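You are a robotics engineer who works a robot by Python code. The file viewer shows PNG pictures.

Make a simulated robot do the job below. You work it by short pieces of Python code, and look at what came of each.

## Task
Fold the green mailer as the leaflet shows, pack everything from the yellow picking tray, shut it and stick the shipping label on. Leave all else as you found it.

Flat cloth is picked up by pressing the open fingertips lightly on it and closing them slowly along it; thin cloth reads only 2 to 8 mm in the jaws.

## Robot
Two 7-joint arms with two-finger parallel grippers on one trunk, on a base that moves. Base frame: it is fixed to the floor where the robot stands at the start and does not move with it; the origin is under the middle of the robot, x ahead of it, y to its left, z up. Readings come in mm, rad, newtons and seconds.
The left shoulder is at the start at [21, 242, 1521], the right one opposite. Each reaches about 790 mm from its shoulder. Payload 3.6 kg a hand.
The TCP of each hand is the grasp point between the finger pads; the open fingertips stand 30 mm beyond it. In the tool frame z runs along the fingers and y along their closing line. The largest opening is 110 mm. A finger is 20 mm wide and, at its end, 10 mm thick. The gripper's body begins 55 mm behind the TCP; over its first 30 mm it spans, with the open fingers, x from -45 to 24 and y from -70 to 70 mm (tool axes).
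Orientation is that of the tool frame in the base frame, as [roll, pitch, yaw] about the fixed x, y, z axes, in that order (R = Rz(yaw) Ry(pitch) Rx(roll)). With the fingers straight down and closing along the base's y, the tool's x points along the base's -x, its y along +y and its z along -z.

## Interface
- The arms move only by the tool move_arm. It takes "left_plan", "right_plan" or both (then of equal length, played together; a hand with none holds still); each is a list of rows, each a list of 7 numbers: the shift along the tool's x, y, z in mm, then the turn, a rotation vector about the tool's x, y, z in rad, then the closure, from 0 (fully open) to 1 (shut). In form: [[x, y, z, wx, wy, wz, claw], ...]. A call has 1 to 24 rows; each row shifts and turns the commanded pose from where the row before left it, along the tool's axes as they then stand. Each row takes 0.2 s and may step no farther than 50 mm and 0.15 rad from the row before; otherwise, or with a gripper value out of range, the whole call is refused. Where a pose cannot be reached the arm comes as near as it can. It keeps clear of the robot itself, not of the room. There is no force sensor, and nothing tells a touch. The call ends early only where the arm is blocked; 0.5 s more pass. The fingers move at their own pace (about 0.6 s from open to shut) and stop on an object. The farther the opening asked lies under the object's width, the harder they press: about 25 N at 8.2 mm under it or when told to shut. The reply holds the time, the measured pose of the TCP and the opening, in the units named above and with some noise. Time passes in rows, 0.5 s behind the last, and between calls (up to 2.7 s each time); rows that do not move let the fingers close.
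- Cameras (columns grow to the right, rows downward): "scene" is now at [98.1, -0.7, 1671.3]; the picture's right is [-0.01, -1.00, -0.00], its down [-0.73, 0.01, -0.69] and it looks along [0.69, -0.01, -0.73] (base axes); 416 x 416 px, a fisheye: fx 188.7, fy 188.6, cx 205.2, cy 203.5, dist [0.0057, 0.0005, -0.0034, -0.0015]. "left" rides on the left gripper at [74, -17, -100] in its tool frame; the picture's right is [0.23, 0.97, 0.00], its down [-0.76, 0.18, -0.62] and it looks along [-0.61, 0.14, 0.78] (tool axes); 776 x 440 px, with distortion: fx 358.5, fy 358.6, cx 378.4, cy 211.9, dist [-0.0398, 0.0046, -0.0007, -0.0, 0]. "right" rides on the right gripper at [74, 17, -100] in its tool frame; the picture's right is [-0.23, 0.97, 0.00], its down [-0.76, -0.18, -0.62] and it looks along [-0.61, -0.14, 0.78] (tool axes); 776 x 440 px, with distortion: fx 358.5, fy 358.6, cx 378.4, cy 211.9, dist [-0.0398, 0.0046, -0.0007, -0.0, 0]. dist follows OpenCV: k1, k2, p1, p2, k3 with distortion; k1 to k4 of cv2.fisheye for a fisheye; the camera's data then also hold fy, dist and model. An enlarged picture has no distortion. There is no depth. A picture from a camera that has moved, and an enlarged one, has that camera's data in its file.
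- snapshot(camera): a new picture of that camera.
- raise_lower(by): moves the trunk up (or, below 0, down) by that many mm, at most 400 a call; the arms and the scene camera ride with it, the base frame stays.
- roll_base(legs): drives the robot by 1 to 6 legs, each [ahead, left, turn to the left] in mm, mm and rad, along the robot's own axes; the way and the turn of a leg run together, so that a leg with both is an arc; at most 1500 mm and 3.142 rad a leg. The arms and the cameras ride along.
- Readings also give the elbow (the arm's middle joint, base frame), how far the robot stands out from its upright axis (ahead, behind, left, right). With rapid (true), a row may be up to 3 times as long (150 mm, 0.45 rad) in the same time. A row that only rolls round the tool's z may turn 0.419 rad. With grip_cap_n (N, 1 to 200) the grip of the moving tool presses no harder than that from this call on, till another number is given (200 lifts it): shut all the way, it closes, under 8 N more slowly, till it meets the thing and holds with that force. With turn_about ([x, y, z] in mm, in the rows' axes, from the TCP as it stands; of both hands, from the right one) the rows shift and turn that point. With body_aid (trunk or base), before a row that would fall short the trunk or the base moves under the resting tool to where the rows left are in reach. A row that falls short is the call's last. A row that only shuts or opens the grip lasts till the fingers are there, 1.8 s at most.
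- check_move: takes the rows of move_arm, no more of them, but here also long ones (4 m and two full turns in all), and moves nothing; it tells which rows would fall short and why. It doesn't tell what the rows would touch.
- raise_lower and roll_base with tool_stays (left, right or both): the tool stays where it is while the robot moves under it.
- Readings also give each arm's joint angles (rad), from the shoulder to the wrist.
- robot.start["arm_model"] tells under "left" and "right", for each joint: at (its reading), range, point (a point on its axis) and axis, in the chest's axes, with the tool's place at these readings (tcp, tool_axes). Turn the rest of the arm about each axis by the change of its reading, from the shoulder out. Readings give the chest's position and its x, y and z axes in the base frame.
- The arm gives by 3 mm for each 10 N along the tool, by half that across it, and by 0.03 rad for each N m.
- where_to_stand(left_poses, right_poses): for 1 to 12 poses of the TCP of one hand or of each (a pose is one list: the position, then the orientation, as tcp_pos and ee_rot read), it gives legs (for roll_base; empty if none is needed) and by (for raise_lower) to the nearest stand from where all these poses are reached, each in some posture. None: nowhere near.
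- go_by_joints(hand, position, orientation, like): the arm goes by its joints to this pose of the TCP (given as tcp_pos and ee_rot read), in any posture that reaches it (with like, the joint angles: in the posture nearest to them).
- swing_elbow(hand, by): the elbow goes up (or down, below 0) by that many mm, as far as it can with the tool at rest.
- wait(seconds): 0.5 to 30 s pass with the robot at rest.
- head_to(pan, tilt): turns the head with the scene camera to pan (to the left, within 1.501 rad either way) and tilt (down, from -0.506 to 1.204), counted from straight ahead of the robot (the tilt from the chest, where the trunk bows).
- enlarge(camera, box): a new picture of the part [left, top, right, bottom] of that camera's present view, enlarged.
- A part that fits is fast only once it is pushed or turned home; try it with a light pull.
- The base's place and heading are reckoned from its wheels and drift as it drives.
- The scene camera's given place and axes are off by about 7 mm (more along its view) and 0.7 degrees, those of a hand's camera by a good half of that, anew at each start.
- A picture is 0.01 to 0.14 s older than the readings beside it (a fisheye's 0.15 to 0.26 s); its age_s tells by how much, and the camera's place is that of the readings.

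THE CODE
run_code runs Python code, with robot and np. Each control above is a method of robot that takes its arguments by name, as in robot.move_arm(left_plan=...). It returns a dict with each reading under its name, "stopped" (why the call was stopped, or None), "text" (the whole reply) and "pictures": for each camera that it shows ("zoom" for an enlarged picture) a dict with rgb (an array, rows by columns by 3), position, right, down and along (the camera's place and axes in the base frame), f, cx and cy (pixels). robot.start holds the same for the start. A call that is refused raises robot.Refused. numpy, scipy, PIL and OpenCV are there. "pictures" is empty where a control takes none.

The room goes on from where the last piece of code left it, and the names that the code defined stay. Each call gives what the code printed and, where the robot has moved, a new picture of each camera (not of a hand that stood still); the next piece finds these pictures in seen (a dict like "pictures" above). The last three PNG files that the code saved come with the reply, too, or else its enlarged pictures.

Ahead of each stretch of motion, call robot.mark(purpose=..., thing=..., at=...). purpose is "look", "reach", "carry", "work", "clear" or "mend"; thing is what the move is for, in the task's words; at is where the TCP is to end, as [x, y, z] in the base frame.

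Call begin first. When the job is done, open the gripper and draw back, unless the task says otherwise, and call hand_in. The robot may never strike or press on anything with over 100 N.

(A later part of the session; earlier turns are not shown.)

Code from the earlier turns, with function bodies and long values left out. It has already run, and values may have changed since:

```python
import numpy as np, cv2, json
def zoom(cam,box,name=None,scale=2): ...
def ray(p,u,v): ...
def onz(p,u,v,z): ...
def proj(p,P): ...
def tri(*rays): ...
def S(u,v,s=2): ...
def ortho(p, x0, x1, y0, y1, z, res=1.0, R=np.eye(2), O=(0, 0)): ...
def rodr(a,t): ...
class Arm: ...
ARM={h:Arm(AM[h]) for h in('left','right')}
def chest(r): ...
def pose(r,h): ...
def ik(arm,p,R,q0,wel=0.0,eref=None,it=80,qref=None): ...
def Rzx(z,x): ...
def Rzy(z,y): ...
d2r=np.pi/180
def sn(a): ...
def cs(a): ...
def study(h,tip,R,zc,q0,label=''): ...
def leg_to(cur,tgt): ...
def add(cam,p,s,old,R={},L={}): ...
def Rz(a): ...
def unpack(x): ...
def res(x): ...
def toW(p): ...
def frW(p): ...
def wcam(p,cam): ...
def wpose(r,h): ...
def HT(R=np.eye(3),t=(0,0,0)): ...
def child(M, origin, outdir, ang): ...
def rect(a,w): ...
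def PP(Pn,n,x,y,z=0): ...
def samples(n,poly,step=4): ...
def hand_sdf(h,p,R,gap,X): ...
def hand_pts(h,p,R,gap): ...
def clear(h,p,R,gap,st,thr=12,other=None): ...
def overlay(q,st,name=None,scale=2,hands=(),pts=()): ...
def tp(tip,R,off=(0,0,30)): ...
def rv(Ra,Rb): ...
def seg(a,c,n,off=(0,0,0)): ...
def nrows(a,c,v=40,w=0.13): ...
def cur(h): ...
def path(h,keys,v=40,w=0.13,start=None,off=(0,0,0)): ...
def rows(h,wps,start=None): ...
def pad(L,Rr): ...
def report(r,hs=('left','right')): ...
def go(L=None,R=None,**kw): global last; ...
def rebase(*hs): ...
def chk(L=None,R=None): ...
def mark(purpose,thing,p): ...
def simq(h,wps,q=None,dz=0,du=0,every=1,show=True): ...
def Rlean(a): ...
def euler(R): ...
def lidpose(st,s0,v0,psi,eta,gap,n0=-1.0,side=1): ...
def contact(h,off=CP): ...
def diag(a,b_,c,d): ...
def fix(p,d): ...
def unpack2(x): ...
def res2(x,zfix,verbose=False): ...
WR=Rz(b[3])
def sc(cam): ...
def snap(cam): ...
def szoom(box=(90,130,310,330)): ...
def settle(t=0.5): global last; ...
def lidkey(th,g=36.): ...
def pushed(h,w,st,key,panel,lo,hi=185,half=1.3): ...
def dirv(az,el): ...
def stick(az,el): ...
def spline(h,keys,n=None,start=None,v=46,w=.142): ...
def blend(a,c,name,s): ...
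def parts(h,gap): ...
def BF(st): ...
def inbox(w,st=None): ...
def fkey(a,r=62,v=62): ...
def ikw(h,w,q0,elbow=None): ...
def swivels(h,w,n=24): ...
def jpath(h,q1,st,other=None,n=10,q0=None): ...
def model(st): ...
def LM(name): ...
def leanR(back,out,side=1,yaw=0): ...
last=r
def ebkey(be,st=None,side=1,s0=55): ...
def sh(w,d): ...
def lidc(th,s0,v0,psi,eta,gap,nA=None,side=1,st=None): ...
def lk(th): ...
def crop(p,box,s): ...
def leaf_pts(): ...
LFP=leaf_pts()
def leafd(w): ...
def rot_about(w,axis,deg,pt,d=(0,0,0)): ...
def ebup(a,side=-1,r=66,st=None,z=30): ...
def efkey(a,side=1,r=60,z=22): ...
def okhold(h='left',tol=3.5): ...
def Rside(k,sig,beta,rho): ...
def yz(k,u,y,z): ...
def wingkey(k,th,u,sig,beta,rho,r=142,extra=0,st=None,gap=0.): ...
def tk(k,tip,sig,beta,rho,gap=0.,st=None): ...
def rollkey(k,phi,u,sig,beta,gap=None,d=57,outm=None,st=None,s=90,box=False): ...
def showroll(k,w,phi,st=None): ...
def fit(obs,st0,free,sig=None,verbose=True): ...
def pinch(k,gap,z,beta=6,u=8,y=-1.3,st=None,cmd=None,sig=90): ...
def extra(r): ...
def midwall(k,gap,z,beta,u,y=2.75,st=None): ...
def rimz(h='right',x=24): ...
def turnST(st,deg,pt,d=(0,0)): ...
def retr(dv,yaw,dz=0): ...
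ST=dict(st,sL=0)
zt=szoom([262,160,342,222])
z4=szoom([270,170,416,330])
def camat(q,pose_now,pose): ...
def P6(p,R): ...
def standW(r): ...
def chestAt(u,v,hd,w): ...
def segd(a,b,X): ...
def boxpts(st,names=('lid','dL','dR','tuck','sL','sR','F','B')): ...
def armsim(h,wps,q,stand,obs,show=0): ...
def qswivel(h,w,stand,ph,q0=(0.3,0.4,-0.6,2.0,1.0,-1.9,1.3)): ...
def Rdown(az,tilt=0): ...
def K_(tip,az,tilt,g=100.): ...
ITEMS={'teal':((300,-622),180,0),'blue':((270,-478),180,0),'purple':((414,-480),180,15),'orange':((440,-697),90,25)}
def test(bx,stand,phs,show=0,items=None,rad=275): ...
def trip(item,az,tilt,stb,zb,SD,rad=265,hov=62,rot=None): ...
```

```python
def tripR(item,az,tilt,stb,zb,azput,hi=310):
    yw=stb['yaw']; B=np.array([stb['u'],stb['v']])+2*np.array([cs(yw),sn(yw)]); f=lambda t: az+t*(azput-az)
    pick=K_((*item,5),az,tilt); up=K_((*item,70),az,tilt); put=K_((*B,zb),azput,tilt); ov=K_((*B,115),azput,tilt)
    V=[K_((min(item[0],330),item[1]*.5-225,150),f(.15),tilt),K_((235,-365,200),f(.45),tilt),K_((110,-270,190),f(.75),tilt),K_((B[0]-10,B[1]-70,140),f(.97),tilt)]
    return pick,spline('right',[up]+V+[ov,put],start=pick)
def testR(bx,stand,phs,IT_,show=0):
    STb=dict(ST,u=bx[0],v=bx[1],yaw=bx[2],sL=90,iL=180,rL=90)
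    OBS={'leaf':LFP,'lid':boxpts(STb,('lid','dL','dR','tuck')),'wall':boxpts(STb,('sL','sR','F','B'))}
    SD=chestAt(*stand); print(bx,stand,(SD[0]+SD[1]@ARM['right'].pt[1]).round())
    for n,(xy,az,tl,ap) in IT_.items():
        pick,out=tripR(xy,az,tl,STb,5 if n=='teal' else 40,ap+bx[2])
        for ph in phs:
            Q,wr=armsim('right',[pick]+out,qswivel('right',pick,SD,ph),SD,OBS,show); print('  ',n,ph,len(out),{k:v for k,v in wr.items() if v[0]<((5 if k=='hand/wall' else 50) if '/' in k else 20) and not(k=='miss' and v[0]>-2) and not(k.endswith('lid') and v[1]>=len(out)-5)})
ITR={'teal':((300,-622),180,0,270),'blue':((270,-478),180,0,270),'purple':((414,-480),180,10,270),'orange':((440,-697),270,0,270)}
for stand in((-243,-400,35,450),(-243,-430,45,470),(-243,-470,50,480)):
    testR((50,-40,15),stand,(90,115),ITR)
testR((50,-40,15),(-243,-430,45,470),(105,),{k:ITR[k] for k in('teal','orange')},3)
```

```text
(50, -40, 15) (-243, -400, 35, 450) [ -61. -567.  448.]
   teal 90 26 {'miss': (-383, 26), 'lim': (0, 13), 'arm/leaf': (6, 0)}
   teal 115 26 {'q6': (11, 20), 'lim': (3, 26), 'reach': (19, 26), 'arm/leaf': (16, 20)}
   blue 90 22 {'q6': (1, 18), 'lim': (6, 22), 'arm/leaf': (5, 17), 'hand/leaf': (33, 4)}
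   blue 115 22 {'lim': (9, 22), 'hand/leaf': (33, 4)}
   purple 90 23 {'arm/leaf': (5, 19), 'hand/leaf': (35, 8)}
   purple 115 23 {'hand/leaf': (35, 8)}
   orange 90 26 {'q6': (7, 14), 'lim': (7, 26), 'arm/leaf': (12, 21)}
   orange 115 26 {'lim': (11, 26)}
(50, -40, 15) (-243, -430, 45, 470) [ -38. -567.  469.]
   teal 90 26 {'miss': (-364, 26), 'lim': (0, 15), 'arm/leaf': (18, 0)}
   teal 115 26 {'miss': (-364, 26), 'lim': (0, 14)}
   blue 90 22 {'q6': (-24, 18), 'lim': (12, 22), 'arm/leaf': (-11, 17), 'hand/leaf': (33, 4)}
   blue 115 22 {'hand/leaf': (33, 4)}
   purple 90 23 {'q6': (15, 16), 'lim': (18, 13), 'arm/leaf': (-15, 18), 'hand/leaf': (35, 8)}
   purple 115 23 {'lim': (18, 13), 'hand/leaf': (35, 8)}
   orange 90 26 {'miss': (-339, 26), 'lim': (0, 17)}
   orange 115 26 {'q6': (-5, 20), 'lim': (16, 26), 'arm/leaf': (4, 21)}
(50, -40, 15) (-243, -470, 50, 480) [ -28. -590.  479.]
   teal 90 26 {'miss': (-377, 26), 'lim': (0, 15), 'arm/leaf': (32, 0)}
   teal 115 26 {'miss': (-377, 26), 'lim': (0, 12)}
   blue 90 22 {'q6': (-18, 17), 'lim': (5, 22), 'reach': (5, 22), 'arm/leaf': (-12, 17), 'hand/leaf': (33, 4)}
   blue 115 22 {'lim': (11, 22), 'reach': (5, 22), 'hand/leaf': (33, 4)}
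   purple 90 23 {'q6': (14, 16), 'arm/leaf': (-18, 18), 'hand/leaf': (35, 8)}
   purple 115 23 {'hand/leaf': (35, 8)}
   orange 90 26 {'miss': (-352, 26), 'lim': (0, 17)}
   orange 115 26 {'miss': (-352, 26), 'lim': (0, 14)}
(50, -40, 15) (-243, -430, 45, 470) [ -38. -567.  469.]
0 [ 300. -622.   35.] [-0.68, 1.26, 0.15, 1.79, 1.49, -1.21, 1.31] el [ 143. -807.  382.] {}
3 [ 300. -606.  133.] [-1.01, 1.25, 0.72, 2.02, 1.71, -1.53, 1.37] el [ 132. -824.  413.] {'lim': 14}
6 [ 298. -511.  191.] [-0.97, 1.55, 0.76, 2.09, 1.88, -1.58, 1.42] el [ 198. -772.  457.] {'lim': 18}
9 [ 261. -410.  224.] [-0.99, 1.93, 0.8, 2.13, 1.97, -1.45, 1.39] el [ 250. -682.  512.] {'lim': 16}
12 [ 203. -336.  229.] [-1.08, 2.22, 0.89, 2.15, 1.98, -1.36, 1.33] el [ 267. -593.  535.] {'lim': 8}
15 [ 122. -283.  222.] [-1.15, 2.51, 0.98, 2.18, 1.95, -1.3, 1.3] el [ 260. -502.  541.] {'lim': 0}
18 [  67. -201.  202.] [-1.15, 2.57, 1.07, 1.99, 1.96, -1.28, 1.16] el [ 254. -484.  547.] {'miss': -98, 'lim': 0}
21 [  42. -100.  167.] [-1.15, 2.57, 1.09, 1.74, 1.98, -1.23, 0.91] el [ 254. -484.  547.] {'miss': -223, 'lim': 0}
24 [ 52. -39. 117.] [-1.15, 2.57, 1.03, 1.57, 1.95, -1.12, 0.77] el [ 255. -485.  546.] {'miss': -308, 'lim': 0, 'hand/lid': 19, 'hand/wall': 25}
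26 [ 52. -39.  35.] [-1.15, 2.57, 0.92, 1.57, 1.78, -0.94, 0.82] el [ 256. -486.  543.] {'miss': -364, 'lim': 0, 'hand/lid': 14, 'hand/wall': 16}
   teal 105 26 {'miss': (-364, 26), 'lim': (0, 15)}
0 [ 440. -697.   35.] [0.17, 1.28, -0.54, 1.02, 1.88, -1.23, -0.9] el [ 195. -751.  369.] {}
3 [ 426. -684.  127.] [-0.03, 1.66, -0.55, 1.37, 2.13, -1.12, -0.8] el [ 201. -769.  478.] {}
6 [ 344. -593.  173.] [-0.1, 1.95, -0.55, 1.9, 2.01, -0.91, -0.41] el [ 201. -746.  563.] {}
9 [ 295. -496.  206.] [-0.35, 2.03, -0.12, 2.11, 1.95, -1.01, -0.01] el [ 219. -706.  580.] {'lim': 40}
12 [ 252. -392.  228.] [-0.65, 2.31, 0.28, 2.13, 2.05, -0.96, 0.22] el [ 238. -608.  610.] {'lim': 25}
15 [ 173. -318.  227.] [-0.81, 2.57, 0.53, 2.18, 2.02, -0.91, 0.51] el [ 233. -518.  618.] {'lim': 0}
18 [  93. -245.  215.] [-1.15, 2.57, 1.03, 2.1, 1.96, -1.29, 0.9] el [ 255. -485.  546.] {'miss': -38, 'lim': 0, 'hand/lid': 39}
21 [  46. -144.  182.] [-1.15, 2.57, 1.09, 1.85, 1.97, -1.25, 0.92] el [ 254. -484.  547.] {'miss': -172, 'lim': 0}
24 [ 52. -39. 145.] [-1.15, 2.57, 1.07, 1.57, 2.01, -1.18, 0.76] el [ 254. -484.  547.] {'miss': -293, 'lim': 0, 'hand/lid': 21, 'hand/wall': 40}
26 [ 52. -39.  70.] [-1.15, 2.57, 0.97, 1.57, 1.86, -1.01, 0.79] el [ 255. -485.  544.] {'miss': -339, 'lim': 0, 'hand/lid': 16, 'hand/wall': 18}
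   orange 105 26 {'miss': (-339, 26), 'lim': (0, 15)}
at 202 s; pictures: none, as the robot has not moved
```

```python
zz=szoom([100,165,300,335])
for n,p,z_ in(('orange foot',(310,725),-801),('purple foot',(205,770),-801),('bench FL corner',(35,603),0),('table2 BR corner',(190,113),0)): print(n,onz(zz,*S(*p,2.4),z_).round())
s0=wcam(snap('scene'),'scene')
for n,p,z_ in(('table2 FR corner',(290/2.4,650/2.4),0),('right leg foot',(695/2.4,638/2.4),-801),('purple glove near',(300/2.4,560/2.4),10),('pink',(298/2.4,520/2.4),10),('green tray',(215/2.4,570/2.4),30),('bench FR',(860/2.4,597/2.4),0)): print(n,onz(s0,*p,z_).round())
for p in((420,773),(630,790),(610,805),(497,995)): print('foot',onz(zt,*S(*p,2.4),1).round())
def ride(w,A,B):
    "waypoint w at stand A (u,v,hd,w) carried to stand B"
    T=Rz((B[2]-A[2])*d2r); return (T@(w[0]-[A[0],A[1],0])+[B[0],B[1],B[3]-A[3]],T@w[1],w[2])
def ridesim(h,w,q,stands,obs,n=8):
    wr={}
    for j,(A,B) in enumerate(zip(stands,stands[1:])):
        for t in np.linspace(0,1,n):
            Cc=np.array(A)+t*(np.array(B)-A); Q,r_=armsim(h,[ride(w,stands[0],Cc)],q,chestAt(*Cc),obs); q=Q[0]
            for k,v in r_.items():
                if k not in wr or v[0]<wr[k][0]: wr[k]=(v[0],j,round(t,2))
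    return {k:v for k,v in wr.items() if v[0]<(80 if '/' in k else 20) and not(k=='miss' and v[0]>-2)},q
TS=(-243,-440,-43,385)
for bv in(120,190):
    STb=dict(ST,u=-15,v=bv,yaw=0,sL=90,iL=180,rL=90)
    OBS={'leaf':LFP,'lid':boxpts(STb,('lid','dL','dR','tuck')),'wall':boxpts(STb,('sL','sR','F','B'))}
    SD=chestAt(*TS); pick=K_((300,-622,5),180,0); ex=K_((262,-345,35),205,0)
    for ph in(50,62):
        out=spline('left',[K_((300,-622,32),180,0),K_((290,-480,35),190,0),ex],start=pick)
        Q,wr=armsim('left',[pick]+out,qswivel('left',pick,SD,ph),SD,OBS,4 if bv==190 else 0); print(bv,ph,{k:v for k,v in wr.items() if v[0]<(80 if '/' in k else 20) and not(k=='miss' and v[0]>-2)})
        print('   ride',ridesim('left',ex,Q[-1],[TS,(*TS[:3],470),(-450,-440,-43,470),(-420,bv,0,470)],OBS)[0], ride(ex,TS,(-420,bv,0,470))[0].round())
```

```text
orange foot [ -79.  365. -801.]
purple foot [-134.  527. -801.]
bench FL corner [-119.  402.    0.]
table2 BR corner [574. 483.   0.]
table2 FR corner [-57. 297.  -0.]
right leg foot [ 270. -760. -801.]
purple glove near [107. 311.  10.]
pink [197. 337.  10.]
green tray [ 67. 464.  30.]
bench FR [ -44. -729.    0.]
foot [ 171. -471.    1.]
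foot [ 157. -565.    1.]
foot [ 148. -551.    1.]
foot [  50. -451.    1.]
120 50 {'q6': (11, 2), 'arm/leaf': (65, 0)}
   ride {'hand/leaf': (33, 1, np.float64(0.29)), 'arm/lid': (25, 2, np.float64(0.43)), 'hand/lid': (-1, 2, np.float64(0.29)), 'hand/wall': (37, 2, np.float64(0.43))} [-115.  534.  150.]
120 62 {'arm/leaf': (72, 0)}
   ride {'hand/leaf': (33, 1, np.float64(0.29)), 'arm/lid': (25, 2, np.float64(0.43)), 'hand/lid': (-1, 2, np.float64(0.29)), 'hand/wall': (37, 2, np.float64(0.43))} [-115.  534.  150.]
0 [ 300. -622.   35.] [0.87, 0.52, -0.74, 1.5, 1.61, -2.21, 2.13] el [ 215. -348.  188.] {'q6': 19}
4 [ 293. -518.   65.] [0.71, 0.85, -0.65, 1.87, 1.81, -2.22, 2.34] el [ 225. -241.  211.] {'q6': 18}
8 [ 271. -378.   65.] [0.09, 1.38, -0.3, 2.17, 1.72, -1.68, 2.29] el [ 198. -104.  313.] {'lim': 34}
9 [ 262. -345.   65.] [-0.22, 1.79, -0.27, 2.23, 1.63, -1.1, 2.23] el [ 216. -119.  430.] {'lim': 29}
190 50 {'q6': (11, 2), 'arm/leaf': (65, 0)}
   ride {'hand/leaf': (33, 1, np.float64(0.29)), 'arm/lid': (26, 2, np.float64(0.43)), 'hand/lid': (0, 2, np.float64(0.43)), 'hand/wall': (36, 2, np.float64(0.71))} [-115.  604.  150.]
0 [ 300. -622.   35.] [0.99, 0.61, -0.96, 1.5, 1.67, -2.03, 2.11] el [ 237. -340.  218.] {'q6': 37}
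4 [ 293. -518.   65.] [0.88, 0.96, -0.91, 1.87, 1.8, -2.01, 2.29] el [ 245. -233.  248.] {'q6': 39}
8 [ 271. -378.   65.] [0.52, 1.48, -0.8, 2.17, 1.71, -1.53, 2.27] el [ 210. -110.  345.] {'lim': 34}
9 [ 262. -345.   65.] [0.45, 1.63, -0.83, 2.23, 1.66, -1.33, 2.25] el [200. -95. 386.] {'lim': 29}
190 62 {'arm/leaf': (72, 0)}
   ride {'hand/leaf': (33, 1, np.float64(0.29)), 'arm/lid': (26, 2, np.float64(0.43)), 'hand/lid': (0, 2, np.float64(0.43)), 'hand/wall': (36, 2, np.float64(0.71))} [-115.  604.  150.]
at 202 s; pictures: 382_zoom.png
```

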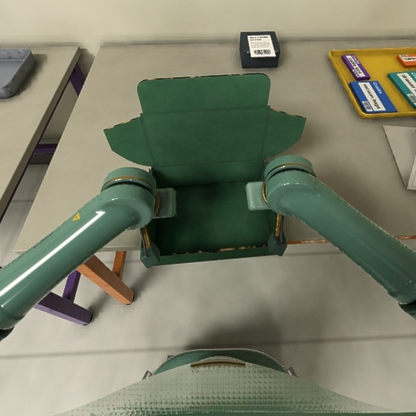

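```python
for n,p,z_ in(('table2 FR corner',(290,650),0),('right leg foot',(695,638),-801),('purple glove near',(300,560),10),('pink',(298,520),10),('bench FR',(860,597),0)): print(n,onz(z4,*S(*p,2.4),z_).round())
def standNow():
    x,y,h=last['robot x, y, heading']; p=frW(np.array([x,y,801.5])); return (p[0],p[1],np.degrees(h-np.arctan2(WR[1,0],WR[0,0])),frW(chest(last)[0])[2])
S0=standNow(); print(np.round(S0,1))
ST.update(sL=90,iL=180,rL=90,eFL=90,eBL=90)
ST3=dict(ST,u=80.,v=130.,yaw=0.)
OBS={'leaf':LFP,'lid':boxpts(ST3,('lid','dL','dR','tuck')),'wall':boxpts(ST3,('sL','sR','F','B'))}
TS=(-243,-440,-43,385); TSh=(*TS[:3],470); MID=(-463,-330,-43,470)
hovT=K_((275,-415,118),190,0,104.)
TL=ride(hovT,TSh,S0); print('left travel',TL[0].round())
cl=cur('left'); upL=(cl[0]+[-8,0,55],cl[1],26.); upL2=(cl[0]+[-20,4,108],Rside(1,90,16,90),40.)
LA=[(cl[0]+[0,-1,5],cl[1],26.)]+spline('left',[upL,upL2,TL],start=(cl[0]+[0,-1,5],cl[1],26.))
Rb,ob=BF(ST); R3,o3=BF(ST3); cr=cur('right'); hold3=(o3+R3@Rb.T@(cr[0]-ob),R3@Rb.T@cr[1],0.)
RA_=[cr]*4+seg(cr,hold3,7)
TR=(*tp(np.array([S0[0]+345,S0[1]-330,105]),Rdown(180,12)),20.)
RB_=[(hold3[0],hold3[1],24.)]+spline('right',[(hold3[0]+[-8,0,55],hold3[1],24.),(hold3[0]+[-20,-12,106],hold3[1],24.),(hold3[0]+[-110,-170,110],Rdown(180,15),20.),TR],start=(hold3[0],hold3[1],24.))
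SDn=(frW(chest(last)[0]),WR.T@chest(last)[1])
QL,wr=armsim('left',LA,np.array(last['left_joint angles']),SDn,{'leaf':LFP},2); print(len(LA),wr)
QR,wr=armsim('right',RA_+RB_,np.array(last['right_joint angles']),SDn,{'leaf':LFP,'lid':OBS['lid']},3); print(len(RA_),len(RB_),wr)
print(ridesim('left',TL,QL[-1],[S0,MID,TSh,TS],OBS,12)[0]); print(ridesim('right',TR,QR[-1],[S0,MID,TSh,TS],OBS,12)[0], ride(TR,S0,TS)[0].round())
```

```text
table2 FR corner [-180.  466.    0.]
right leg foot [  -34. -1077.  -801.]
purple glove near [ 44. 559.  10.]
pink [195. 647.  10.]
bench FR [-118. -966.    0.]
[-453.4    3.7   -1.2  471. ]
left travel [-84. 368. 149.]
0 [-61. 130.  37.] [0.32, 0.41, -0.82, 1.92, 0.81, -1.9, 1.53] el [-309.  348.  188.] {}
2 [-73. 132. 108.] [0.32, 0.37, -0.7, 2.13, 1.07, -2.31, 1.7] el [-306.  337.  185.] {'q6': 9, 'lim': 39}
4 [-81. 141. 142.] [0.32, 0.29, -0.59, 2.2, 1.41, -2.72, 2.0] el [-304.  317.  181.] {'q6': -32, 'lim': 14}
6 [-83. 169. 146.] [0.34, 0.37, -0.54, 2.2, 1.66, -2.86, 2.34] el [-298.  340.  189.] {'q6': -46, 'lim': 0}
8 [-84. 217. 148.] [0.34, 0.51, -0.46, 2.2, 1.79, -2.81, 2.48] el [-301.  383.  207.] {'q6': -41, 'lim': 5}
10 [-84. 284. 149.] [0.27, 0.62, -0.27, 2.16, 1.87, -2.73, 2.48] el [-321.  419.  222.] {'q6': -33, 'lim': 13}
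12 [-84. 368. 149.] [0.18, 0.71, -0.02, 2.04, 1.93, -2.68, 2.4] el [-343.  446.  237.] {'q6': -28, 'lim': 19}
13 {'miss': (0, 12), 'q6': (-46, 6), 'lim': (0, 6), 'reach': (210, 0), 'arm/leaf': (562, 0), 'hand/leaf': (519, 0)}
0 [ -48. -114.   36.] [0.38, 0.35, -0.83, 1.83, 0.81, -1.85, 1.39] el [-306. -327.  188.] {}
3 [ -48. -114.   36.] [0.38, 0.35, -0.83, 1.83, 0.81, -1.85, 1.39] el [-306. -327.  188.] {}
6 [ 13. -62.  36.] [0.55, 0.15, -0.86, 1.52, 0.77, -1.79, 1.35] el [-253. -267.  200.] {}
9 [74. -9. 36.] [0.75, -0.06, -0.9, 1.09, 0.72, -1.61, 1.27] el [-202. -203.  238.] {'lim': 35}
12 [90.  8. 73.] [0.82, -0.11, -0.86, 1.06, 0.76, -1.69, 1.29] el [-188. -186.  256.] {'lim': 29}
15 [ 60. -25. 144.] [0.73, -0.05, -0.71, 1.46, 0.95, -2.16, 1.46] el [-204. -209.  236.] {'q6': 24, 'lim': 36}
18 [   1. -133.  146.] [0.5, 0.16, -0.52, 1.88, 1.19, -2.47, 1.52] el [-263. -277.  196.] {'q6': -7, 'lim': 39}
21 [ -56. -231.  144.] [0.28, 0.37, -0.3, 2.14, 1.41, -2.56, 1.5] el [-327. -346.  187.] {'q6': -16, 'lim': 30}
24 [-115. -326.  134.] [-0.0, 0.55, 0.01, 2.26, 1.47, -2.39, 1.23] el [-408. -402.  203.] {'q6': 1, 'lim': 25}
11 14 {'miss': (0, 24), 'q6': (-17, 20), 'lim': (25, 24), 'reach': (36, 11), 'arm/leaf': (250, 24), 'hand/leaf': (165, 24), 'arm/lid': (88, 11), 'hand/lid': (45, 10)}
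{'q6': (-28, 0, np.float64(0.0)), 'lim': (19, 0, np.float64(0.0)), 'arm/leaf': (74, 1, np.float64(0.55)), 'hand/leaf': (14, 1, np.float64(0.82)), 'arm/lid': (68, 2, np.float64(0.91)), 'hand/wall': (35, 0, np.float64(0.64))}
{'q6': (1, 0, np.float64(0.0)), 'lim': (18, 2, np.float64(1.0))} [-211. -912.   48.]
at 202 s; pictures: none, as the robot has not moved
```

```python
hovT=K_((335,-385,118),185,26,104.)
TL=ride(hovT,TSh,S0); print('left travel',TL[0].round())
upL=(cl[0]+[-8,0,55],Rside(1,88,21,90),26.); upL2=(cl[0]+[-14,10,100],Rside(1,80,24,90),40.)
LA=[(cl[0]+[0,-1,5],cl[1],26.)]+spline('left',[upL,upL2,TL],start=(cl[0]+[0,-1,5],cl[1],26.))
TR=(*tp(np.array([S0[0]+385,S0[1]-335,105]),Rdown(180,24)),20.)
RB_=[(hold3[0],hold3[1],24.)]+spline('right',[(hold3[0]+[-8,0,55],hold3[1],24.),(hold3[0]+[-20,-12,100],hold3[1],24.),(hold3[0]+[-100,-170,100],Rdown(180,24),20.),TR],start=(hold3[0],hold3[1],24.))
QL,wr=armsim('left',LA,np.array(last['left_joint angles']),SDn,{'leaf':LFP,'wall':boxpts(ST,('sL','F'))},1); print(len(LA),wr)
QR,wr=armsim('right',RA_+RB_,np.array(last['right_joint angles']),SDn,{'leaf':LFP,'lid':OBS['lid']}); print(len(RA_),len(RB_),wr)
MID=(-463,-310,-43,470)
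print(ridesim('left',TL,QL[-1],[S0,MID,TSh,TS],OBS,12)[0]); print(ridesim('right',TR,QR[-1],[S0,MID,TSh,TS],OBS,12)[0], ride(TR,S0,TS)[0].round())
chk(L=LA,R=RA_)
```

```text
left travel [-69. 421. 146.]
0 [-61. 130.  37.] [0.32, 0.41, -0.82, 1.92, 0.81, -1.9, 1.53] el [-309.  348.  188.] {'hand/wall': -1}
1 [-65. 131.  64.] [0.31, 0.43, -0.79, 2.02, 0.86, -1.98, 1.56] el [-311.  353.  190.] {'q6': 42, 'hand/wall': 11}
2 [-69. 131.  91.] [0.31, 0.44, -0.75, 2.11, 0.92, -2.05, 1.58] el [-312.  358.  191.] {'q6': 35, 'lim': 40, 'hand/wall': 12}
3 [-73. 136. 122.] [0.29, 0.48, -0.69, 2.22, 1.0, -2.06, 1.61] el [-316.  370.  195.] {'q6': 34, 'lim': 29, 'hand/wall': 19}
4 [-75. 144. 133.] [0.27, 0.51, -0.65, 2.27, 1.01, -2.03, 1.62] el [-322.  380.  198.] {'q6': 37, 'lim': 24, 'hand/wall': 26}
5 [-75. 156. 136.] [0.26, 0.51, -0.63, 2.28, 1.02, -2.1, 1.71] el [-324.  379.  197.] {'q6': 30, 'lim': 23, 'hand/wall': 26}
6 [-75. 171. 139.] [0.25, 0.51, -0.6, 2.3, 1.03, -2.17, 1.79] el [-327.  381.  197.] {'q6': 23, 'lim': 22, 'hand/wall': 28}
7 [-74. 189. 141.] [0.23, 0.52, -0.56, 2.31, 1.05, -2.22, 1.86] el [-332.  386.  198.] {'q6': 18, 'lim': 21, 'hand/wall': 34}
8 [-74. 212. 142.] [0.21, 0.55, -0.51, 2.31, 1.07, -2.26, 1.92] el [-337.  393.  201.] {'q6': 14, 'lim': 20}
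9 [-74. 238. 143.] [0.18, 0.58, -0.46, 2.32, 1.09, -2.28, 1.96] el [-343.  403.  206.] {'q6': 12, 'lim': 20}
10 [-73. 267. 144.] [0.16, 0.62, -0.39, 2.31, 1.11, -2.29, 1.99] el [-350.  416.  212.] {'q6': 11, 'lim': 20}
11 [-72. 300. 145.] [0.12, 0.67, -0.32, 2.3, 1.13, -2.27, 2.01] el [-358.  432.  222.] {'q6': 13, 'lim': 21}
12 [-71. 337. 146.] [0.08, 0.73, -0.24, 2.27, 1.14, -2.23, 2.01] el [-367.  448.  233.] {'q6': 17, 'lim': 24}
13 [-70. 377. 146.] [0.04, 0.79, -0.15, 2.23, 1.15, -2.17, 1.99] el [-376.  463.  246.] {'q6': 23, 'lim': 29}
14 [-69. 421. 146.] [-0.0, 0.85, -0.06, 2.16, 1.15, -2.1, 1.95] el [-384.  477.  260.] {'q6': 30, 'lim': 35}
15 {'miss': (0, 14), 'q6': (11, 10), 'lim': (20, 9), 'reach': (210, 0), 'arm/leaf': (562, 0), 'hand/leaf': (519, 0), 'arm/wall': (80, 0), 'hand/wall': (-1, 0)}
11 13 {'miss': (0, 23), 'q6': (22, 17), 'lim': (26, 11), 'reach': (36, 11), 'arm/leaf': (245, 23), 'hand/leaf': (137, 23), 'arm/lid': (88, 11), 'hand/lid': (45, 10)}
{'arm/leaf': (71, 1, np.float64(0.73)), 'hand/leaf': (51, 1, np.float64(0.82)), 'arm/lid': (26, 2, np.float64(0.91)), 'hand/lid': (53, 0, np.float64(0.64)), 'hand/wall': (31, 0, np.float64(0.55))}
{} [-189. -938.   46.]
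15 rows: every row is in reach
at 202 s; pictures: scene
```

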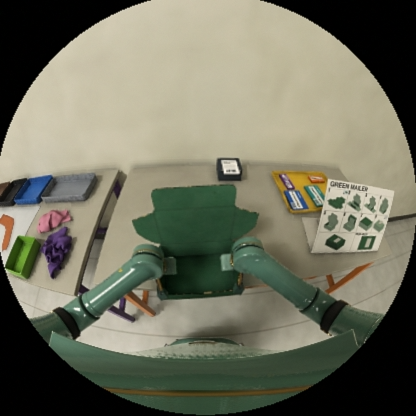

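```python
mark('carry','green mailer',hold3[0]); go(L=LA,R=RA_)
ST=dict(ST3)
zz=szoom([120,160,270,290]); overlay(zz,ST,'a.png',2.4); overlay(zz,None,'b.png',2.4)
```

```text
t 205.5 stopped: None | []
 left: tcp [-72.  417.6 145.3] err [-3.5 -3.1 -0.7] rot [-5. -8.  9.] gap 103.7 q [-0.031, 0.805, -0.021, 2.182, 1.131, -2.124, 1.944] elbow [-390.  469.  248.]
 right: tcp [94.1 10.  37.4] err [-0.7  2.   1. ] rot [-2.  9. -1.] gap 9.0 q [0.834, -0.147, -0.895, 0.894, 0.707, -1.525, 1.22] elbow [-187. -176.  262.]
at 206 s; pictures: scene, right, left, a.png, b.png
```

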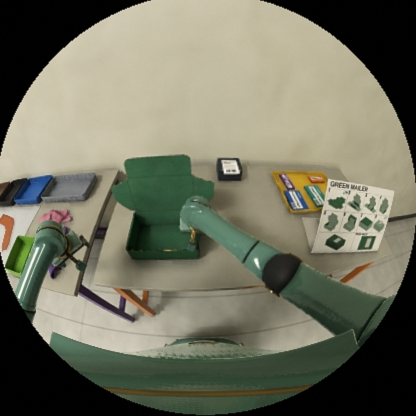

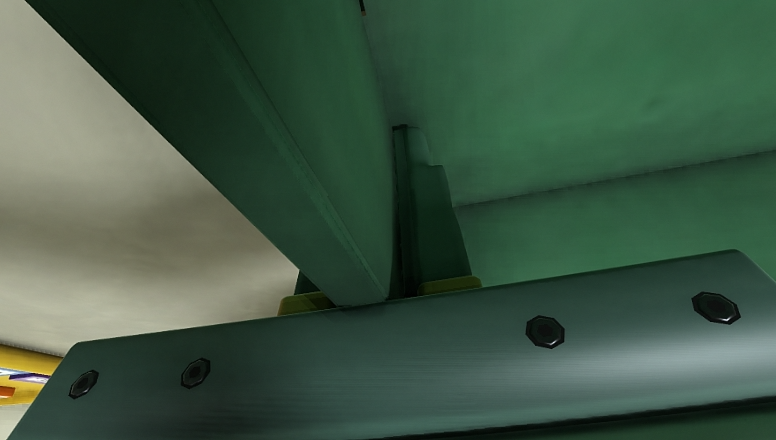

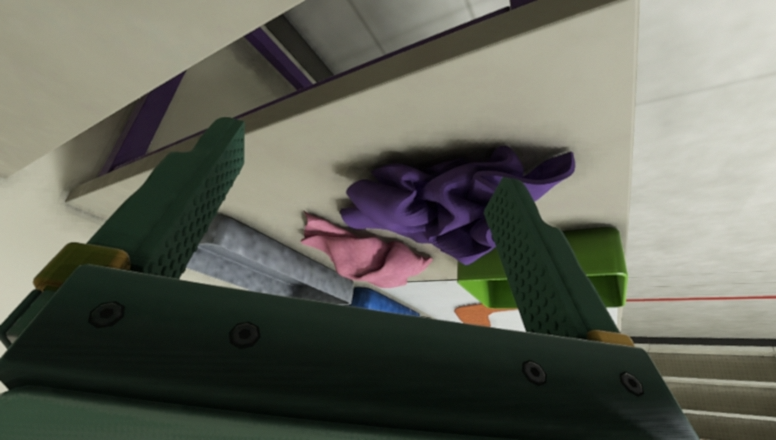

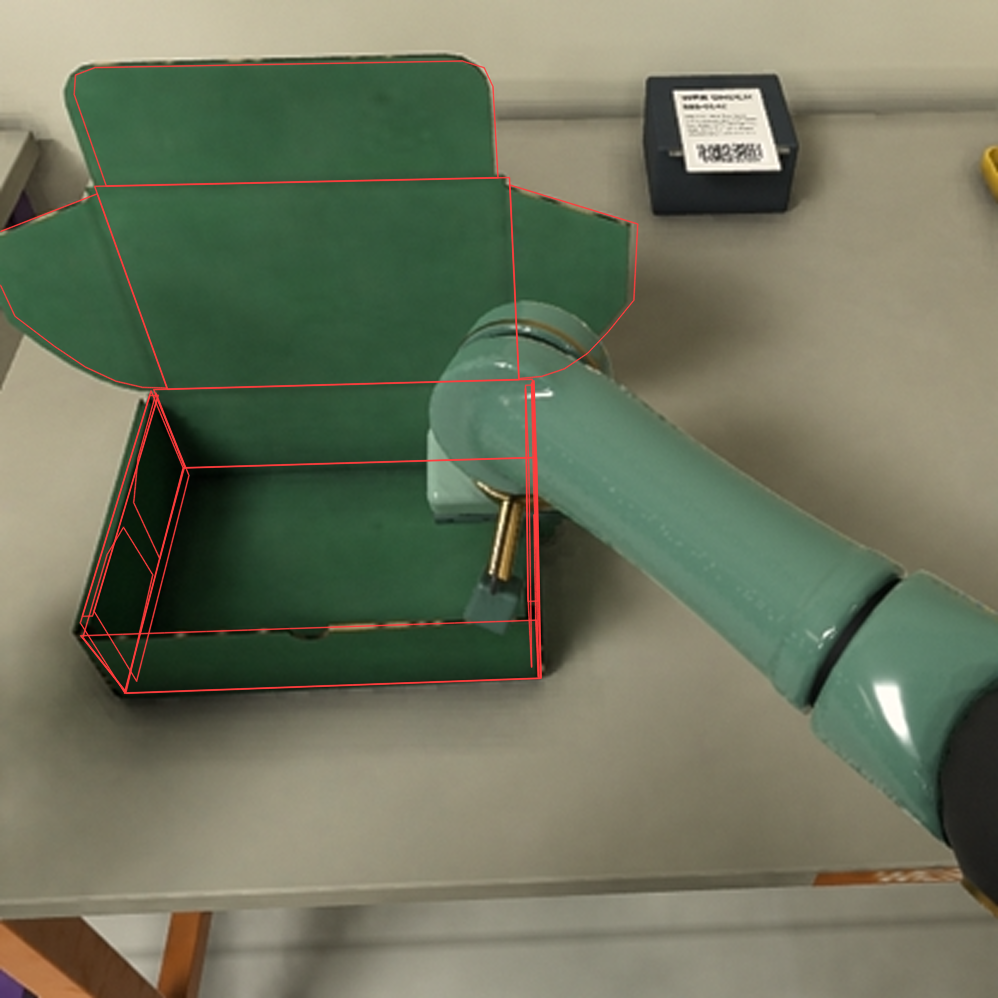

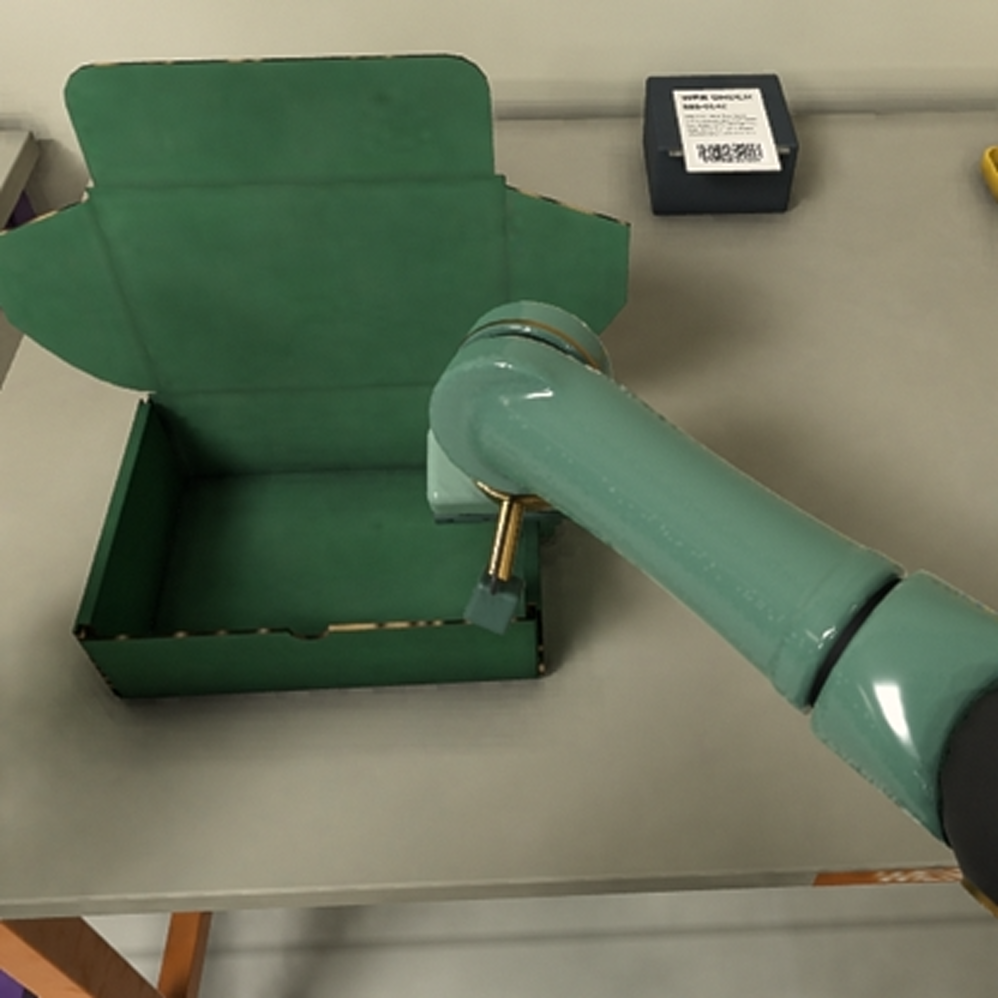

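```python
mark('clear','green mailer',RB_[-1][0]); go(R=RB_)
settle(0.5) if False else None
zA=szoom([120,195,215,275]); overlay(zA,None,'a.png',2.4)
ztA=szoom([262,160,342,222]); zdA=szoom([208,150,252,190]); overlay(zdA,None,'b.png',2.4)
zlA=szoom([295,165,400,265]); overlay(zlA,None,'c.png',2.4)
```

```text
t 208.8 stopped: None | []
 left: tcp [-74.  418.3 143.6] err [-5.4 -2.3 -2.4] rot [-4. -7. 10.] gap 103.7 q [-0.035, 0.815, -0.03, 2.182, 1.129, -2.112, 1.95] elbow [-390.  471.  254.]
 right: tcp [ -82.3 -328.2  131.9] err [-1.7  3.1 -0.5] rot [1. 1. 2.] gap 20.4 q [-0.024, 0.862, -0.182, 2.25, 1.136, -1.735, 1.121] elbow [-409. -470.  261.]
at 209 s; pictures: scene, right, a.png, b.png, c.png
```

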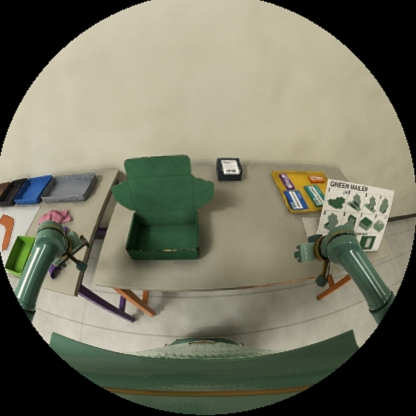

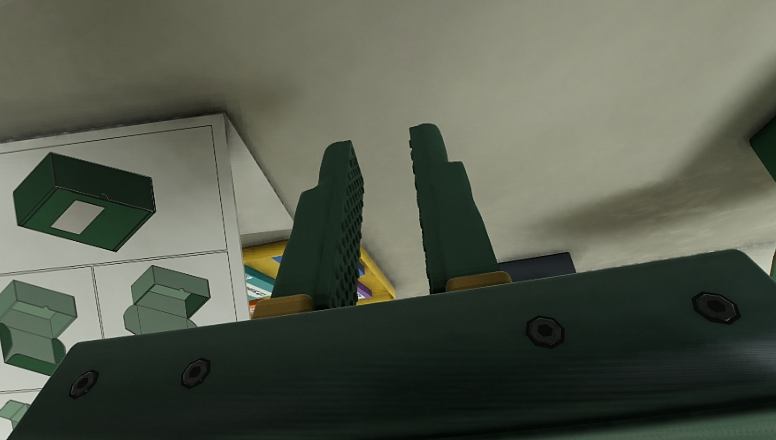

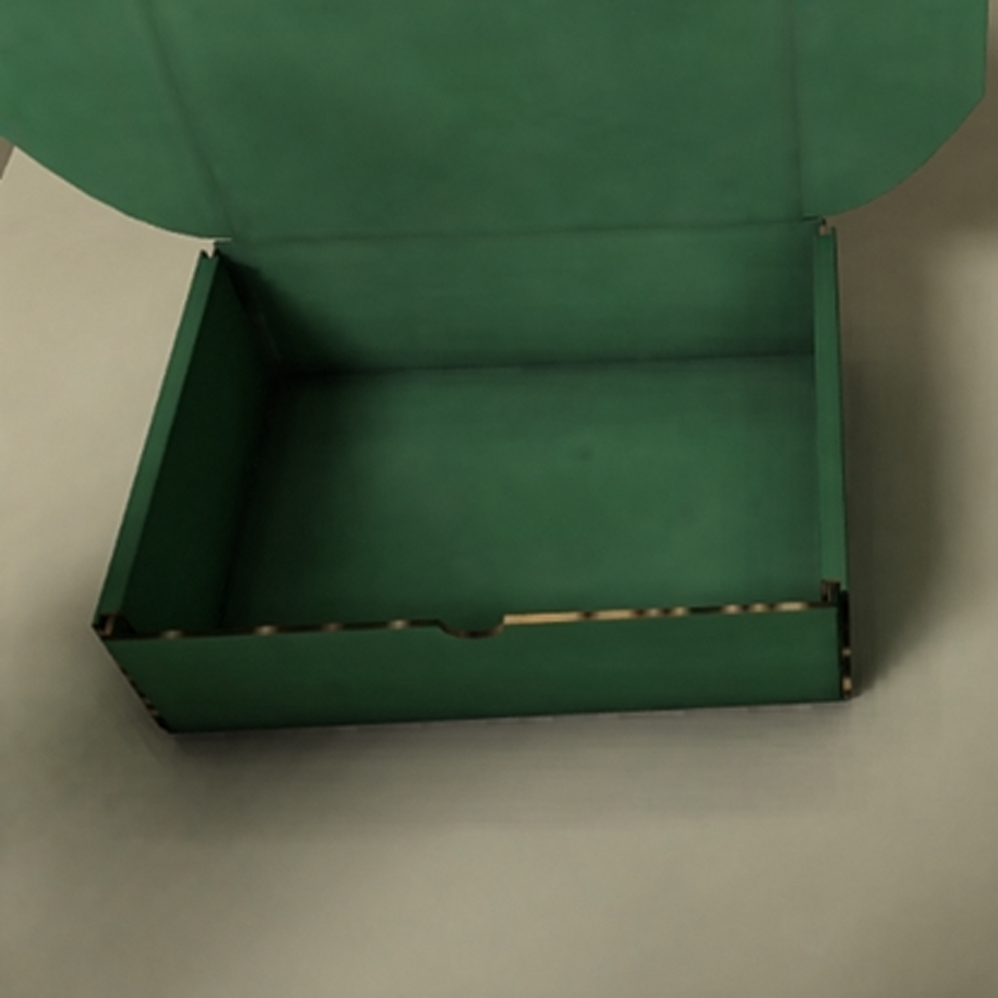

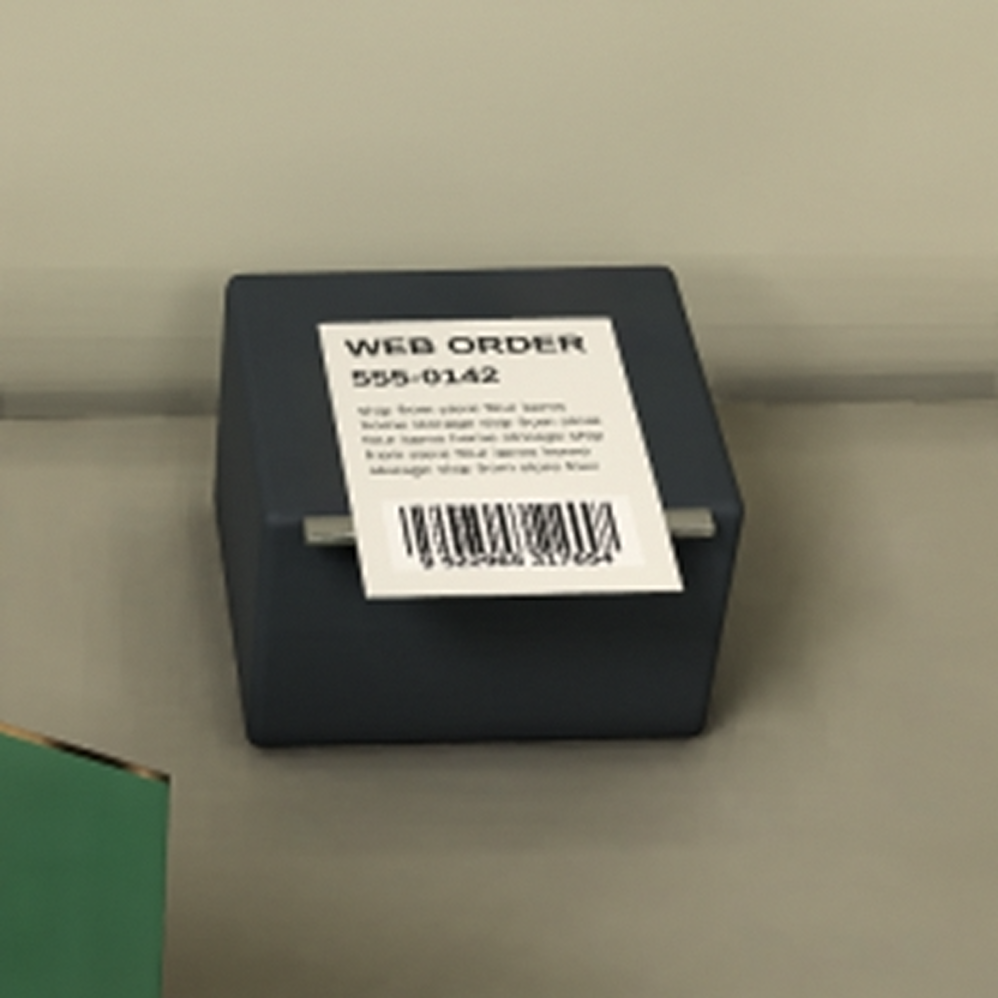

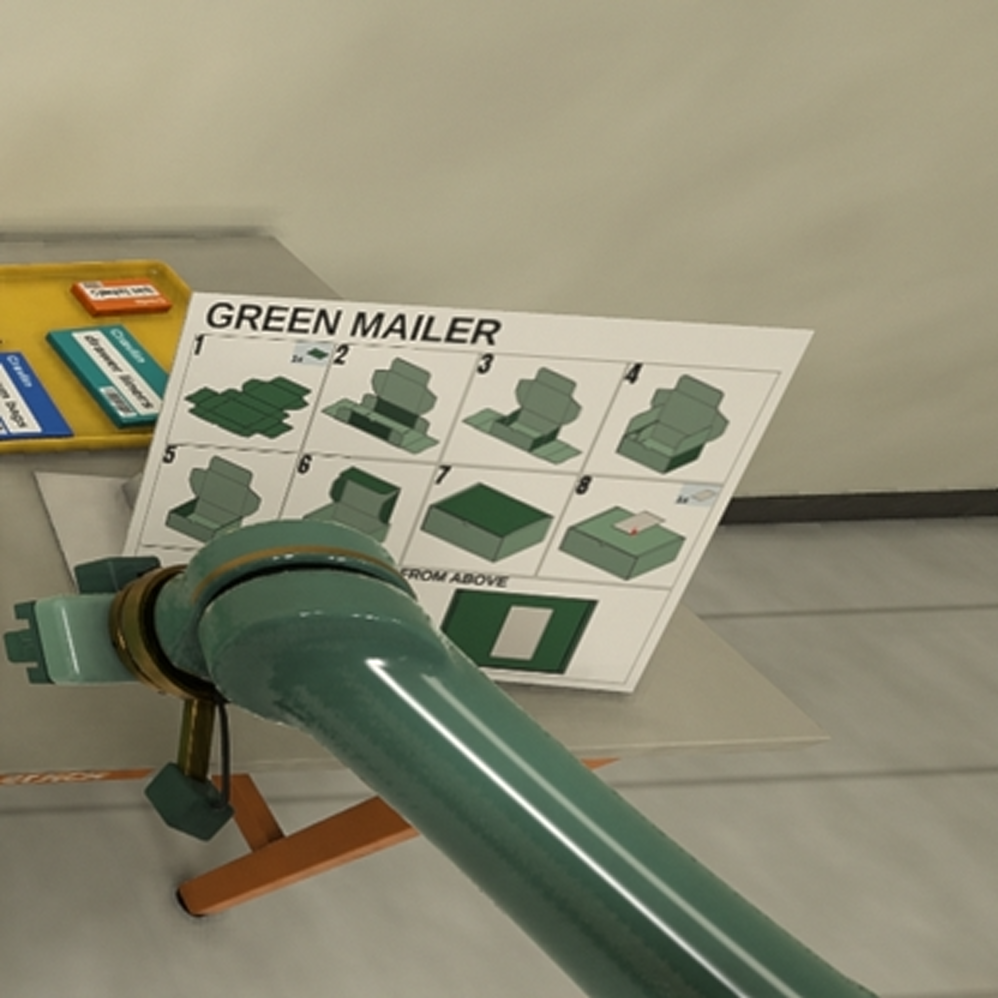

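```python
import types
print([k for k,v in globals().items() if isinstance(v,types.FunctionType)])
print(onz(zlA,*S(195,905,2.4),-801).round(),[onz(zlA,*S(*p,2.4),z_).round() for p,z_ in(((190,293),268),((813,329),269),((633,692),0),((828,739),0),((275,238),0),((35,473),1))])
print([onz(zdA,*S(*p,2.4),0).round() for p in((252,746),(706,738))])
obs=[(zA,2.4,{'frontCL':(103,638),'frontCR':(838,604),'baseFL':(170,733),'baseFR':(845,700),'backCL':(215,242),'backCR':(824,219),'dustBR':(985,95)})]
st=fit(obs,ST,['u','v','yaw','F','B','lid']); ST=st
```

```text
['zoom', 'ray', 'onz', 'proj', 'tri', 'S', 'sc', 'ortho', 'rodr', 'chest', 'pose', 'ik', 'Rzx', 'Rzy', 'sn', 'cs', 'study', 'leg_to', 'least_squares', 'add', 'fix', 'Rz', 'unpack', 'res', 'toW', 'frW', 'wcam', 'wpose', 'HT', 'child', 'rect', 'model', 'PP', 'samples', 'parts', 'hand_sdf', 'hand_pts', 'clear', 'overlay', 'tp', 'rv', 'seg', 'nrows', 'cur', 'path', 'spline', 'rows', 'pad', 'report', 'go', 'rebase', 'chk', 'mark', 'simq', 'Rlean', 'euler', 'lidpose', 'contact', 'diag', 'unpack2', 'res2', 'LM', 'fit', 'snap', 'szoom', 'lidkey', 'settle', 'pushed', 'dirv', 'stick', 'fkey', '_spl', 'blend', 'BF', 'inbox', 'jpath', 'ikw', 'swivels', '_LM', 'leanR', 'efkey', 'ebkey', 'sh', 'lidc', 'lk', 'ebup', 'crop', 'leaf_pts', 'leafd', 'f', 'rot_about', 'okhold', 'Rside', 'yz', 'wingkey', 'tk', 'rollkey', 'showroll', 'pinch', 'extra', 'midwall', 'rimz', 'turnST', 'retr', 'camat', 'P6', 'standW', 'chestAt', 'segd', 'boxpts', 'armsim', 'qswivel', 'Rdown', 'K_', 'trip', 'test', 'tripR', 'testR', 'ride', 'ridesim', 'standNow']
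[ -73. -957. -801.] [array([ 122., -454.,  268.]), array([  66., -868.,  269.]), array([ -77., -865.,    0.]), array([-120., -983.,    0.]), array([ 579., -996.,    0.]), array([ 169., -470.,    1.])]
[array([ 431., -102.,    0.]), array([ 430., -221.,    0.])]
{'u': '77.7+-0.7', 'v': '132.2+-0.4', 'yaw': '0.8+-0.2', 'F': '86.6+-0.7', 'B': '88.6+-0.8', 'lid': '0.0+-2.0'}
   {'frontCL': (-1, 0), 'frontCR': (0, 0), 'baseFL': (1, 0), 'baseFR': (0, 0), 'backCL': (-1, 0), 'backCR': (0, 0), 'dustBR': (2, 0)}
at 209 s; pictures: none, as the robot has not moved
```

```python
def legW(A,B):
    t=(B[2]-A[2])*d2r; d=Rz(-A[2]*d2r)[:2,:2]@(np.array(B[:2])-A[:2])
    if abs(t)>1e-4: d=np.linalg.solve(np.array([[np.sin(t),-(1-np.cos(t))],[1-np.cos(t),np.sin(t)]])/t,d)
    return [float(d[0]),float(d[1]),float(t)]
def arcstands(A,leg,n=8):
    out=[]
    for s in np.linspace(0,1,n):
        t=leg[2]*s; M=np.array([[np.sin(t),-(1-np.cos(t))],[1-np.cos(t),np.sin(t)]])/t if abs(t)>1e-6 else np.eye(2)
        d=Rz(A[2]*d2r)[:2,:2]@M@(np.array(leg[:2])*s); out.append((A[0]+d[0],A[1]+d[1],A[2]+t/d2r,A[3]))
    return out
S0=standNow(); lg=legW(S0,MID); print(lg)
OBS={'leaf':LFP,'lid':boxpts(ST,('lid','dL','dR','tuck')),'wall':boxpts(ST,('sL','sR','F','B'))}
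AS=arcstands(S0,lg); print(np.round(AS[-1]))
print(ridesim('left',cur('left'),np.array(last['left_joint angles']),AS,OBS,2)[0],ridesim('right',cur('right'),np.array(last['right_joint angles']),AS,OBS,2)[0])
```

```text
[111.56789907039509, -300.83488598863295, -0.7302874034727328]
[-463. -310.  -43.  471.]
{'hand/lid': (31, 3, np.float64(1.0)), 'hand/wall': (31, 4, np.float64(1.0))} {}
at 209 s; pictures: none, as the robot has not moved
```

```python
MID=(-480,-310,-43,470); lg=legW(S0,MID)
mark('reach','packs in the yellow picking tray',ride(cur('left'),S0,TSh)[0])
last=robot.roll_base(legs=[lg]); rebase('left','right'); report(last); print(np.round(standNow(),1))
settle(0.5)
s1=wcam(snap('scene'),'scene'); overlay(s1,ST,'a.png',2.4,pts=[np.array(p,float) for p in((122,-454,268),(66,-868,269),(-77,-865,0),(-120,-983,0),(579,-996,0),(169,-470,1),(431,-102,0),(430,-221,0),(-119,402,0))])
```

```text
t 211.3 stopped: None | []
 left: tcp [  70.  -271.8  142.8] err [0. 0. 0.] rot [0. 0. 0.] gap 103.7 q [-0.033, 0.815, -0.03, 2.182, 1.129, -2.114, 1.95] elbow [-128.  -19.  253.]
 right: tcp [-440.1 -816.3  131.8] err [0. 0. 0.] rot [0. 0. 0.] gap 20.4 q [-0.023, 0.86, -0.183, 2.248, 1.136, -1.738, 1.122] elbow [-774. -703.  261.]
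[-490.3 -320.3  -43.5  472.1]
at 212 s; pictures: scene, right, left, a.png
```

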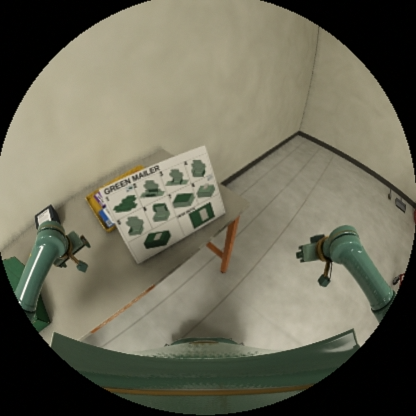

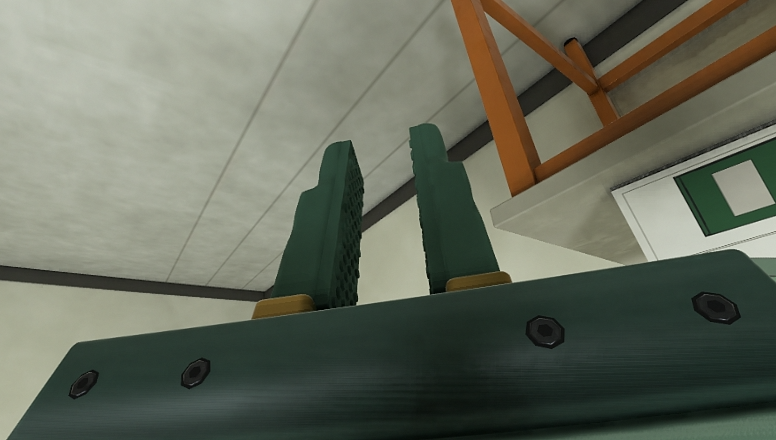

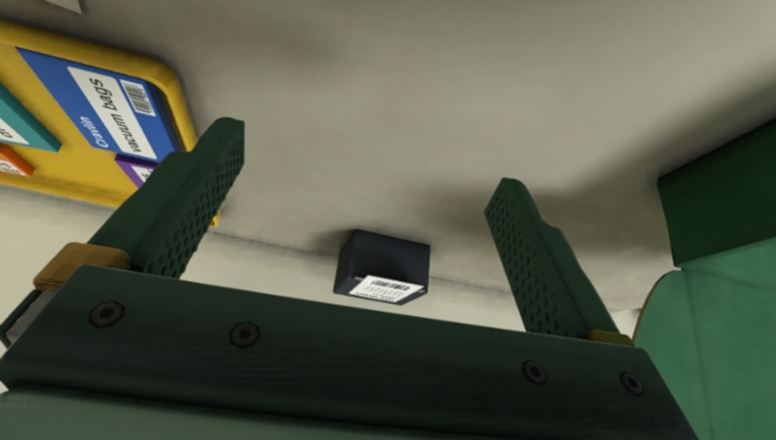

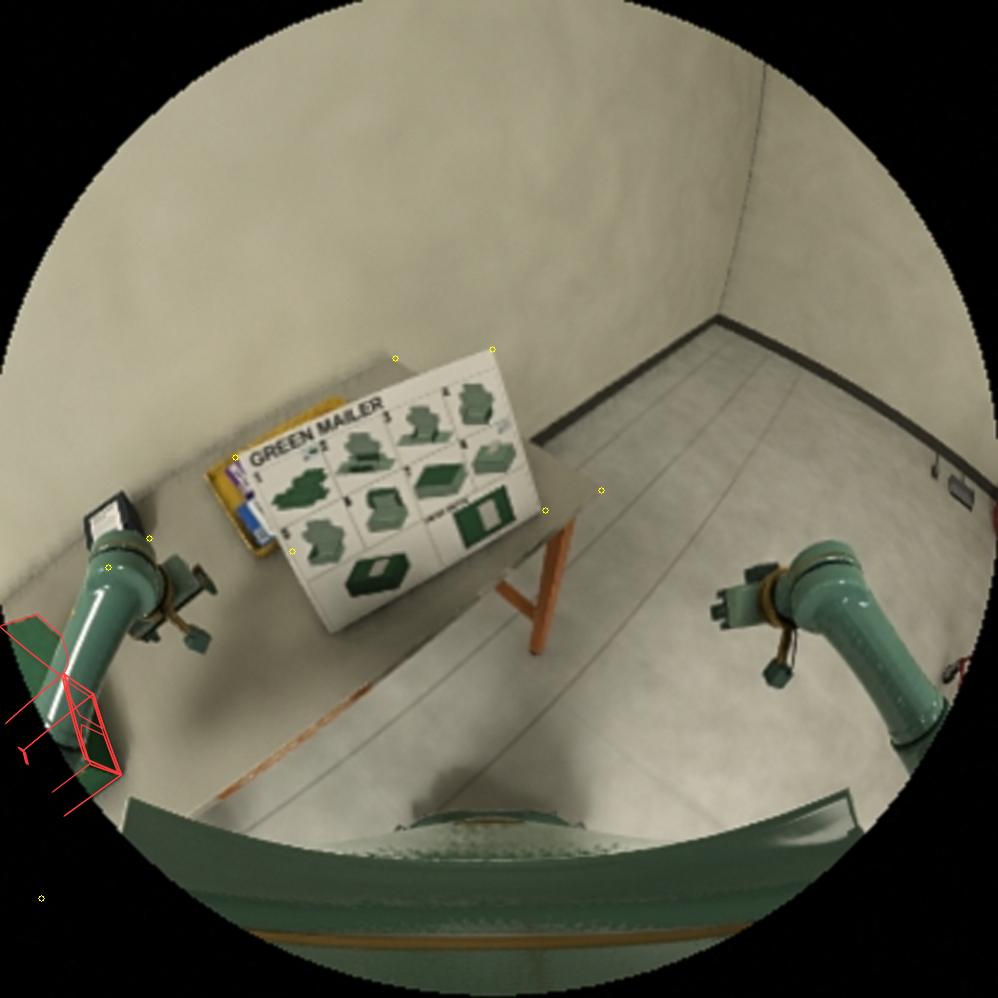

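```python
ze=szoom([80,260,180,350]); overlay(ze,None,'a.png',2.4,pts=[np.array([-120,v_,0.]) for v_ in(-150,-250,-350,-450,-550)])
zdB=wcam(zoom('left',[320,220,445,315]),'left'); overlay(zdB,None,'b.png',1.6)
plB=wcam(snap('left'),'left')
S1_=standNow(); TS=(-246,-440,S1_[2],385); lg=legW(S1_,(*TS[:3],470)); print(lg)
AS=arcstands(S1_,lg)
print(ridesim('left',cur('left'),np.array(last['left_joint angles']),AS,OBS,2)[0],ridesim('right',cur('right'),np.array(last['right_joint angles']),AS,OBS,2)[0])
```

```text
[259.59259934384426, 81.0912018834117, 0.0]
{'arm/leaf': (59, 4, np.float64(1.0)), 'hand/leaf': (41, 5, np.float64(1.0)), 'arm/lid': (52, 6, np.float64(1.0))} {}
at 212 s; pictures: a.png, b.png
```

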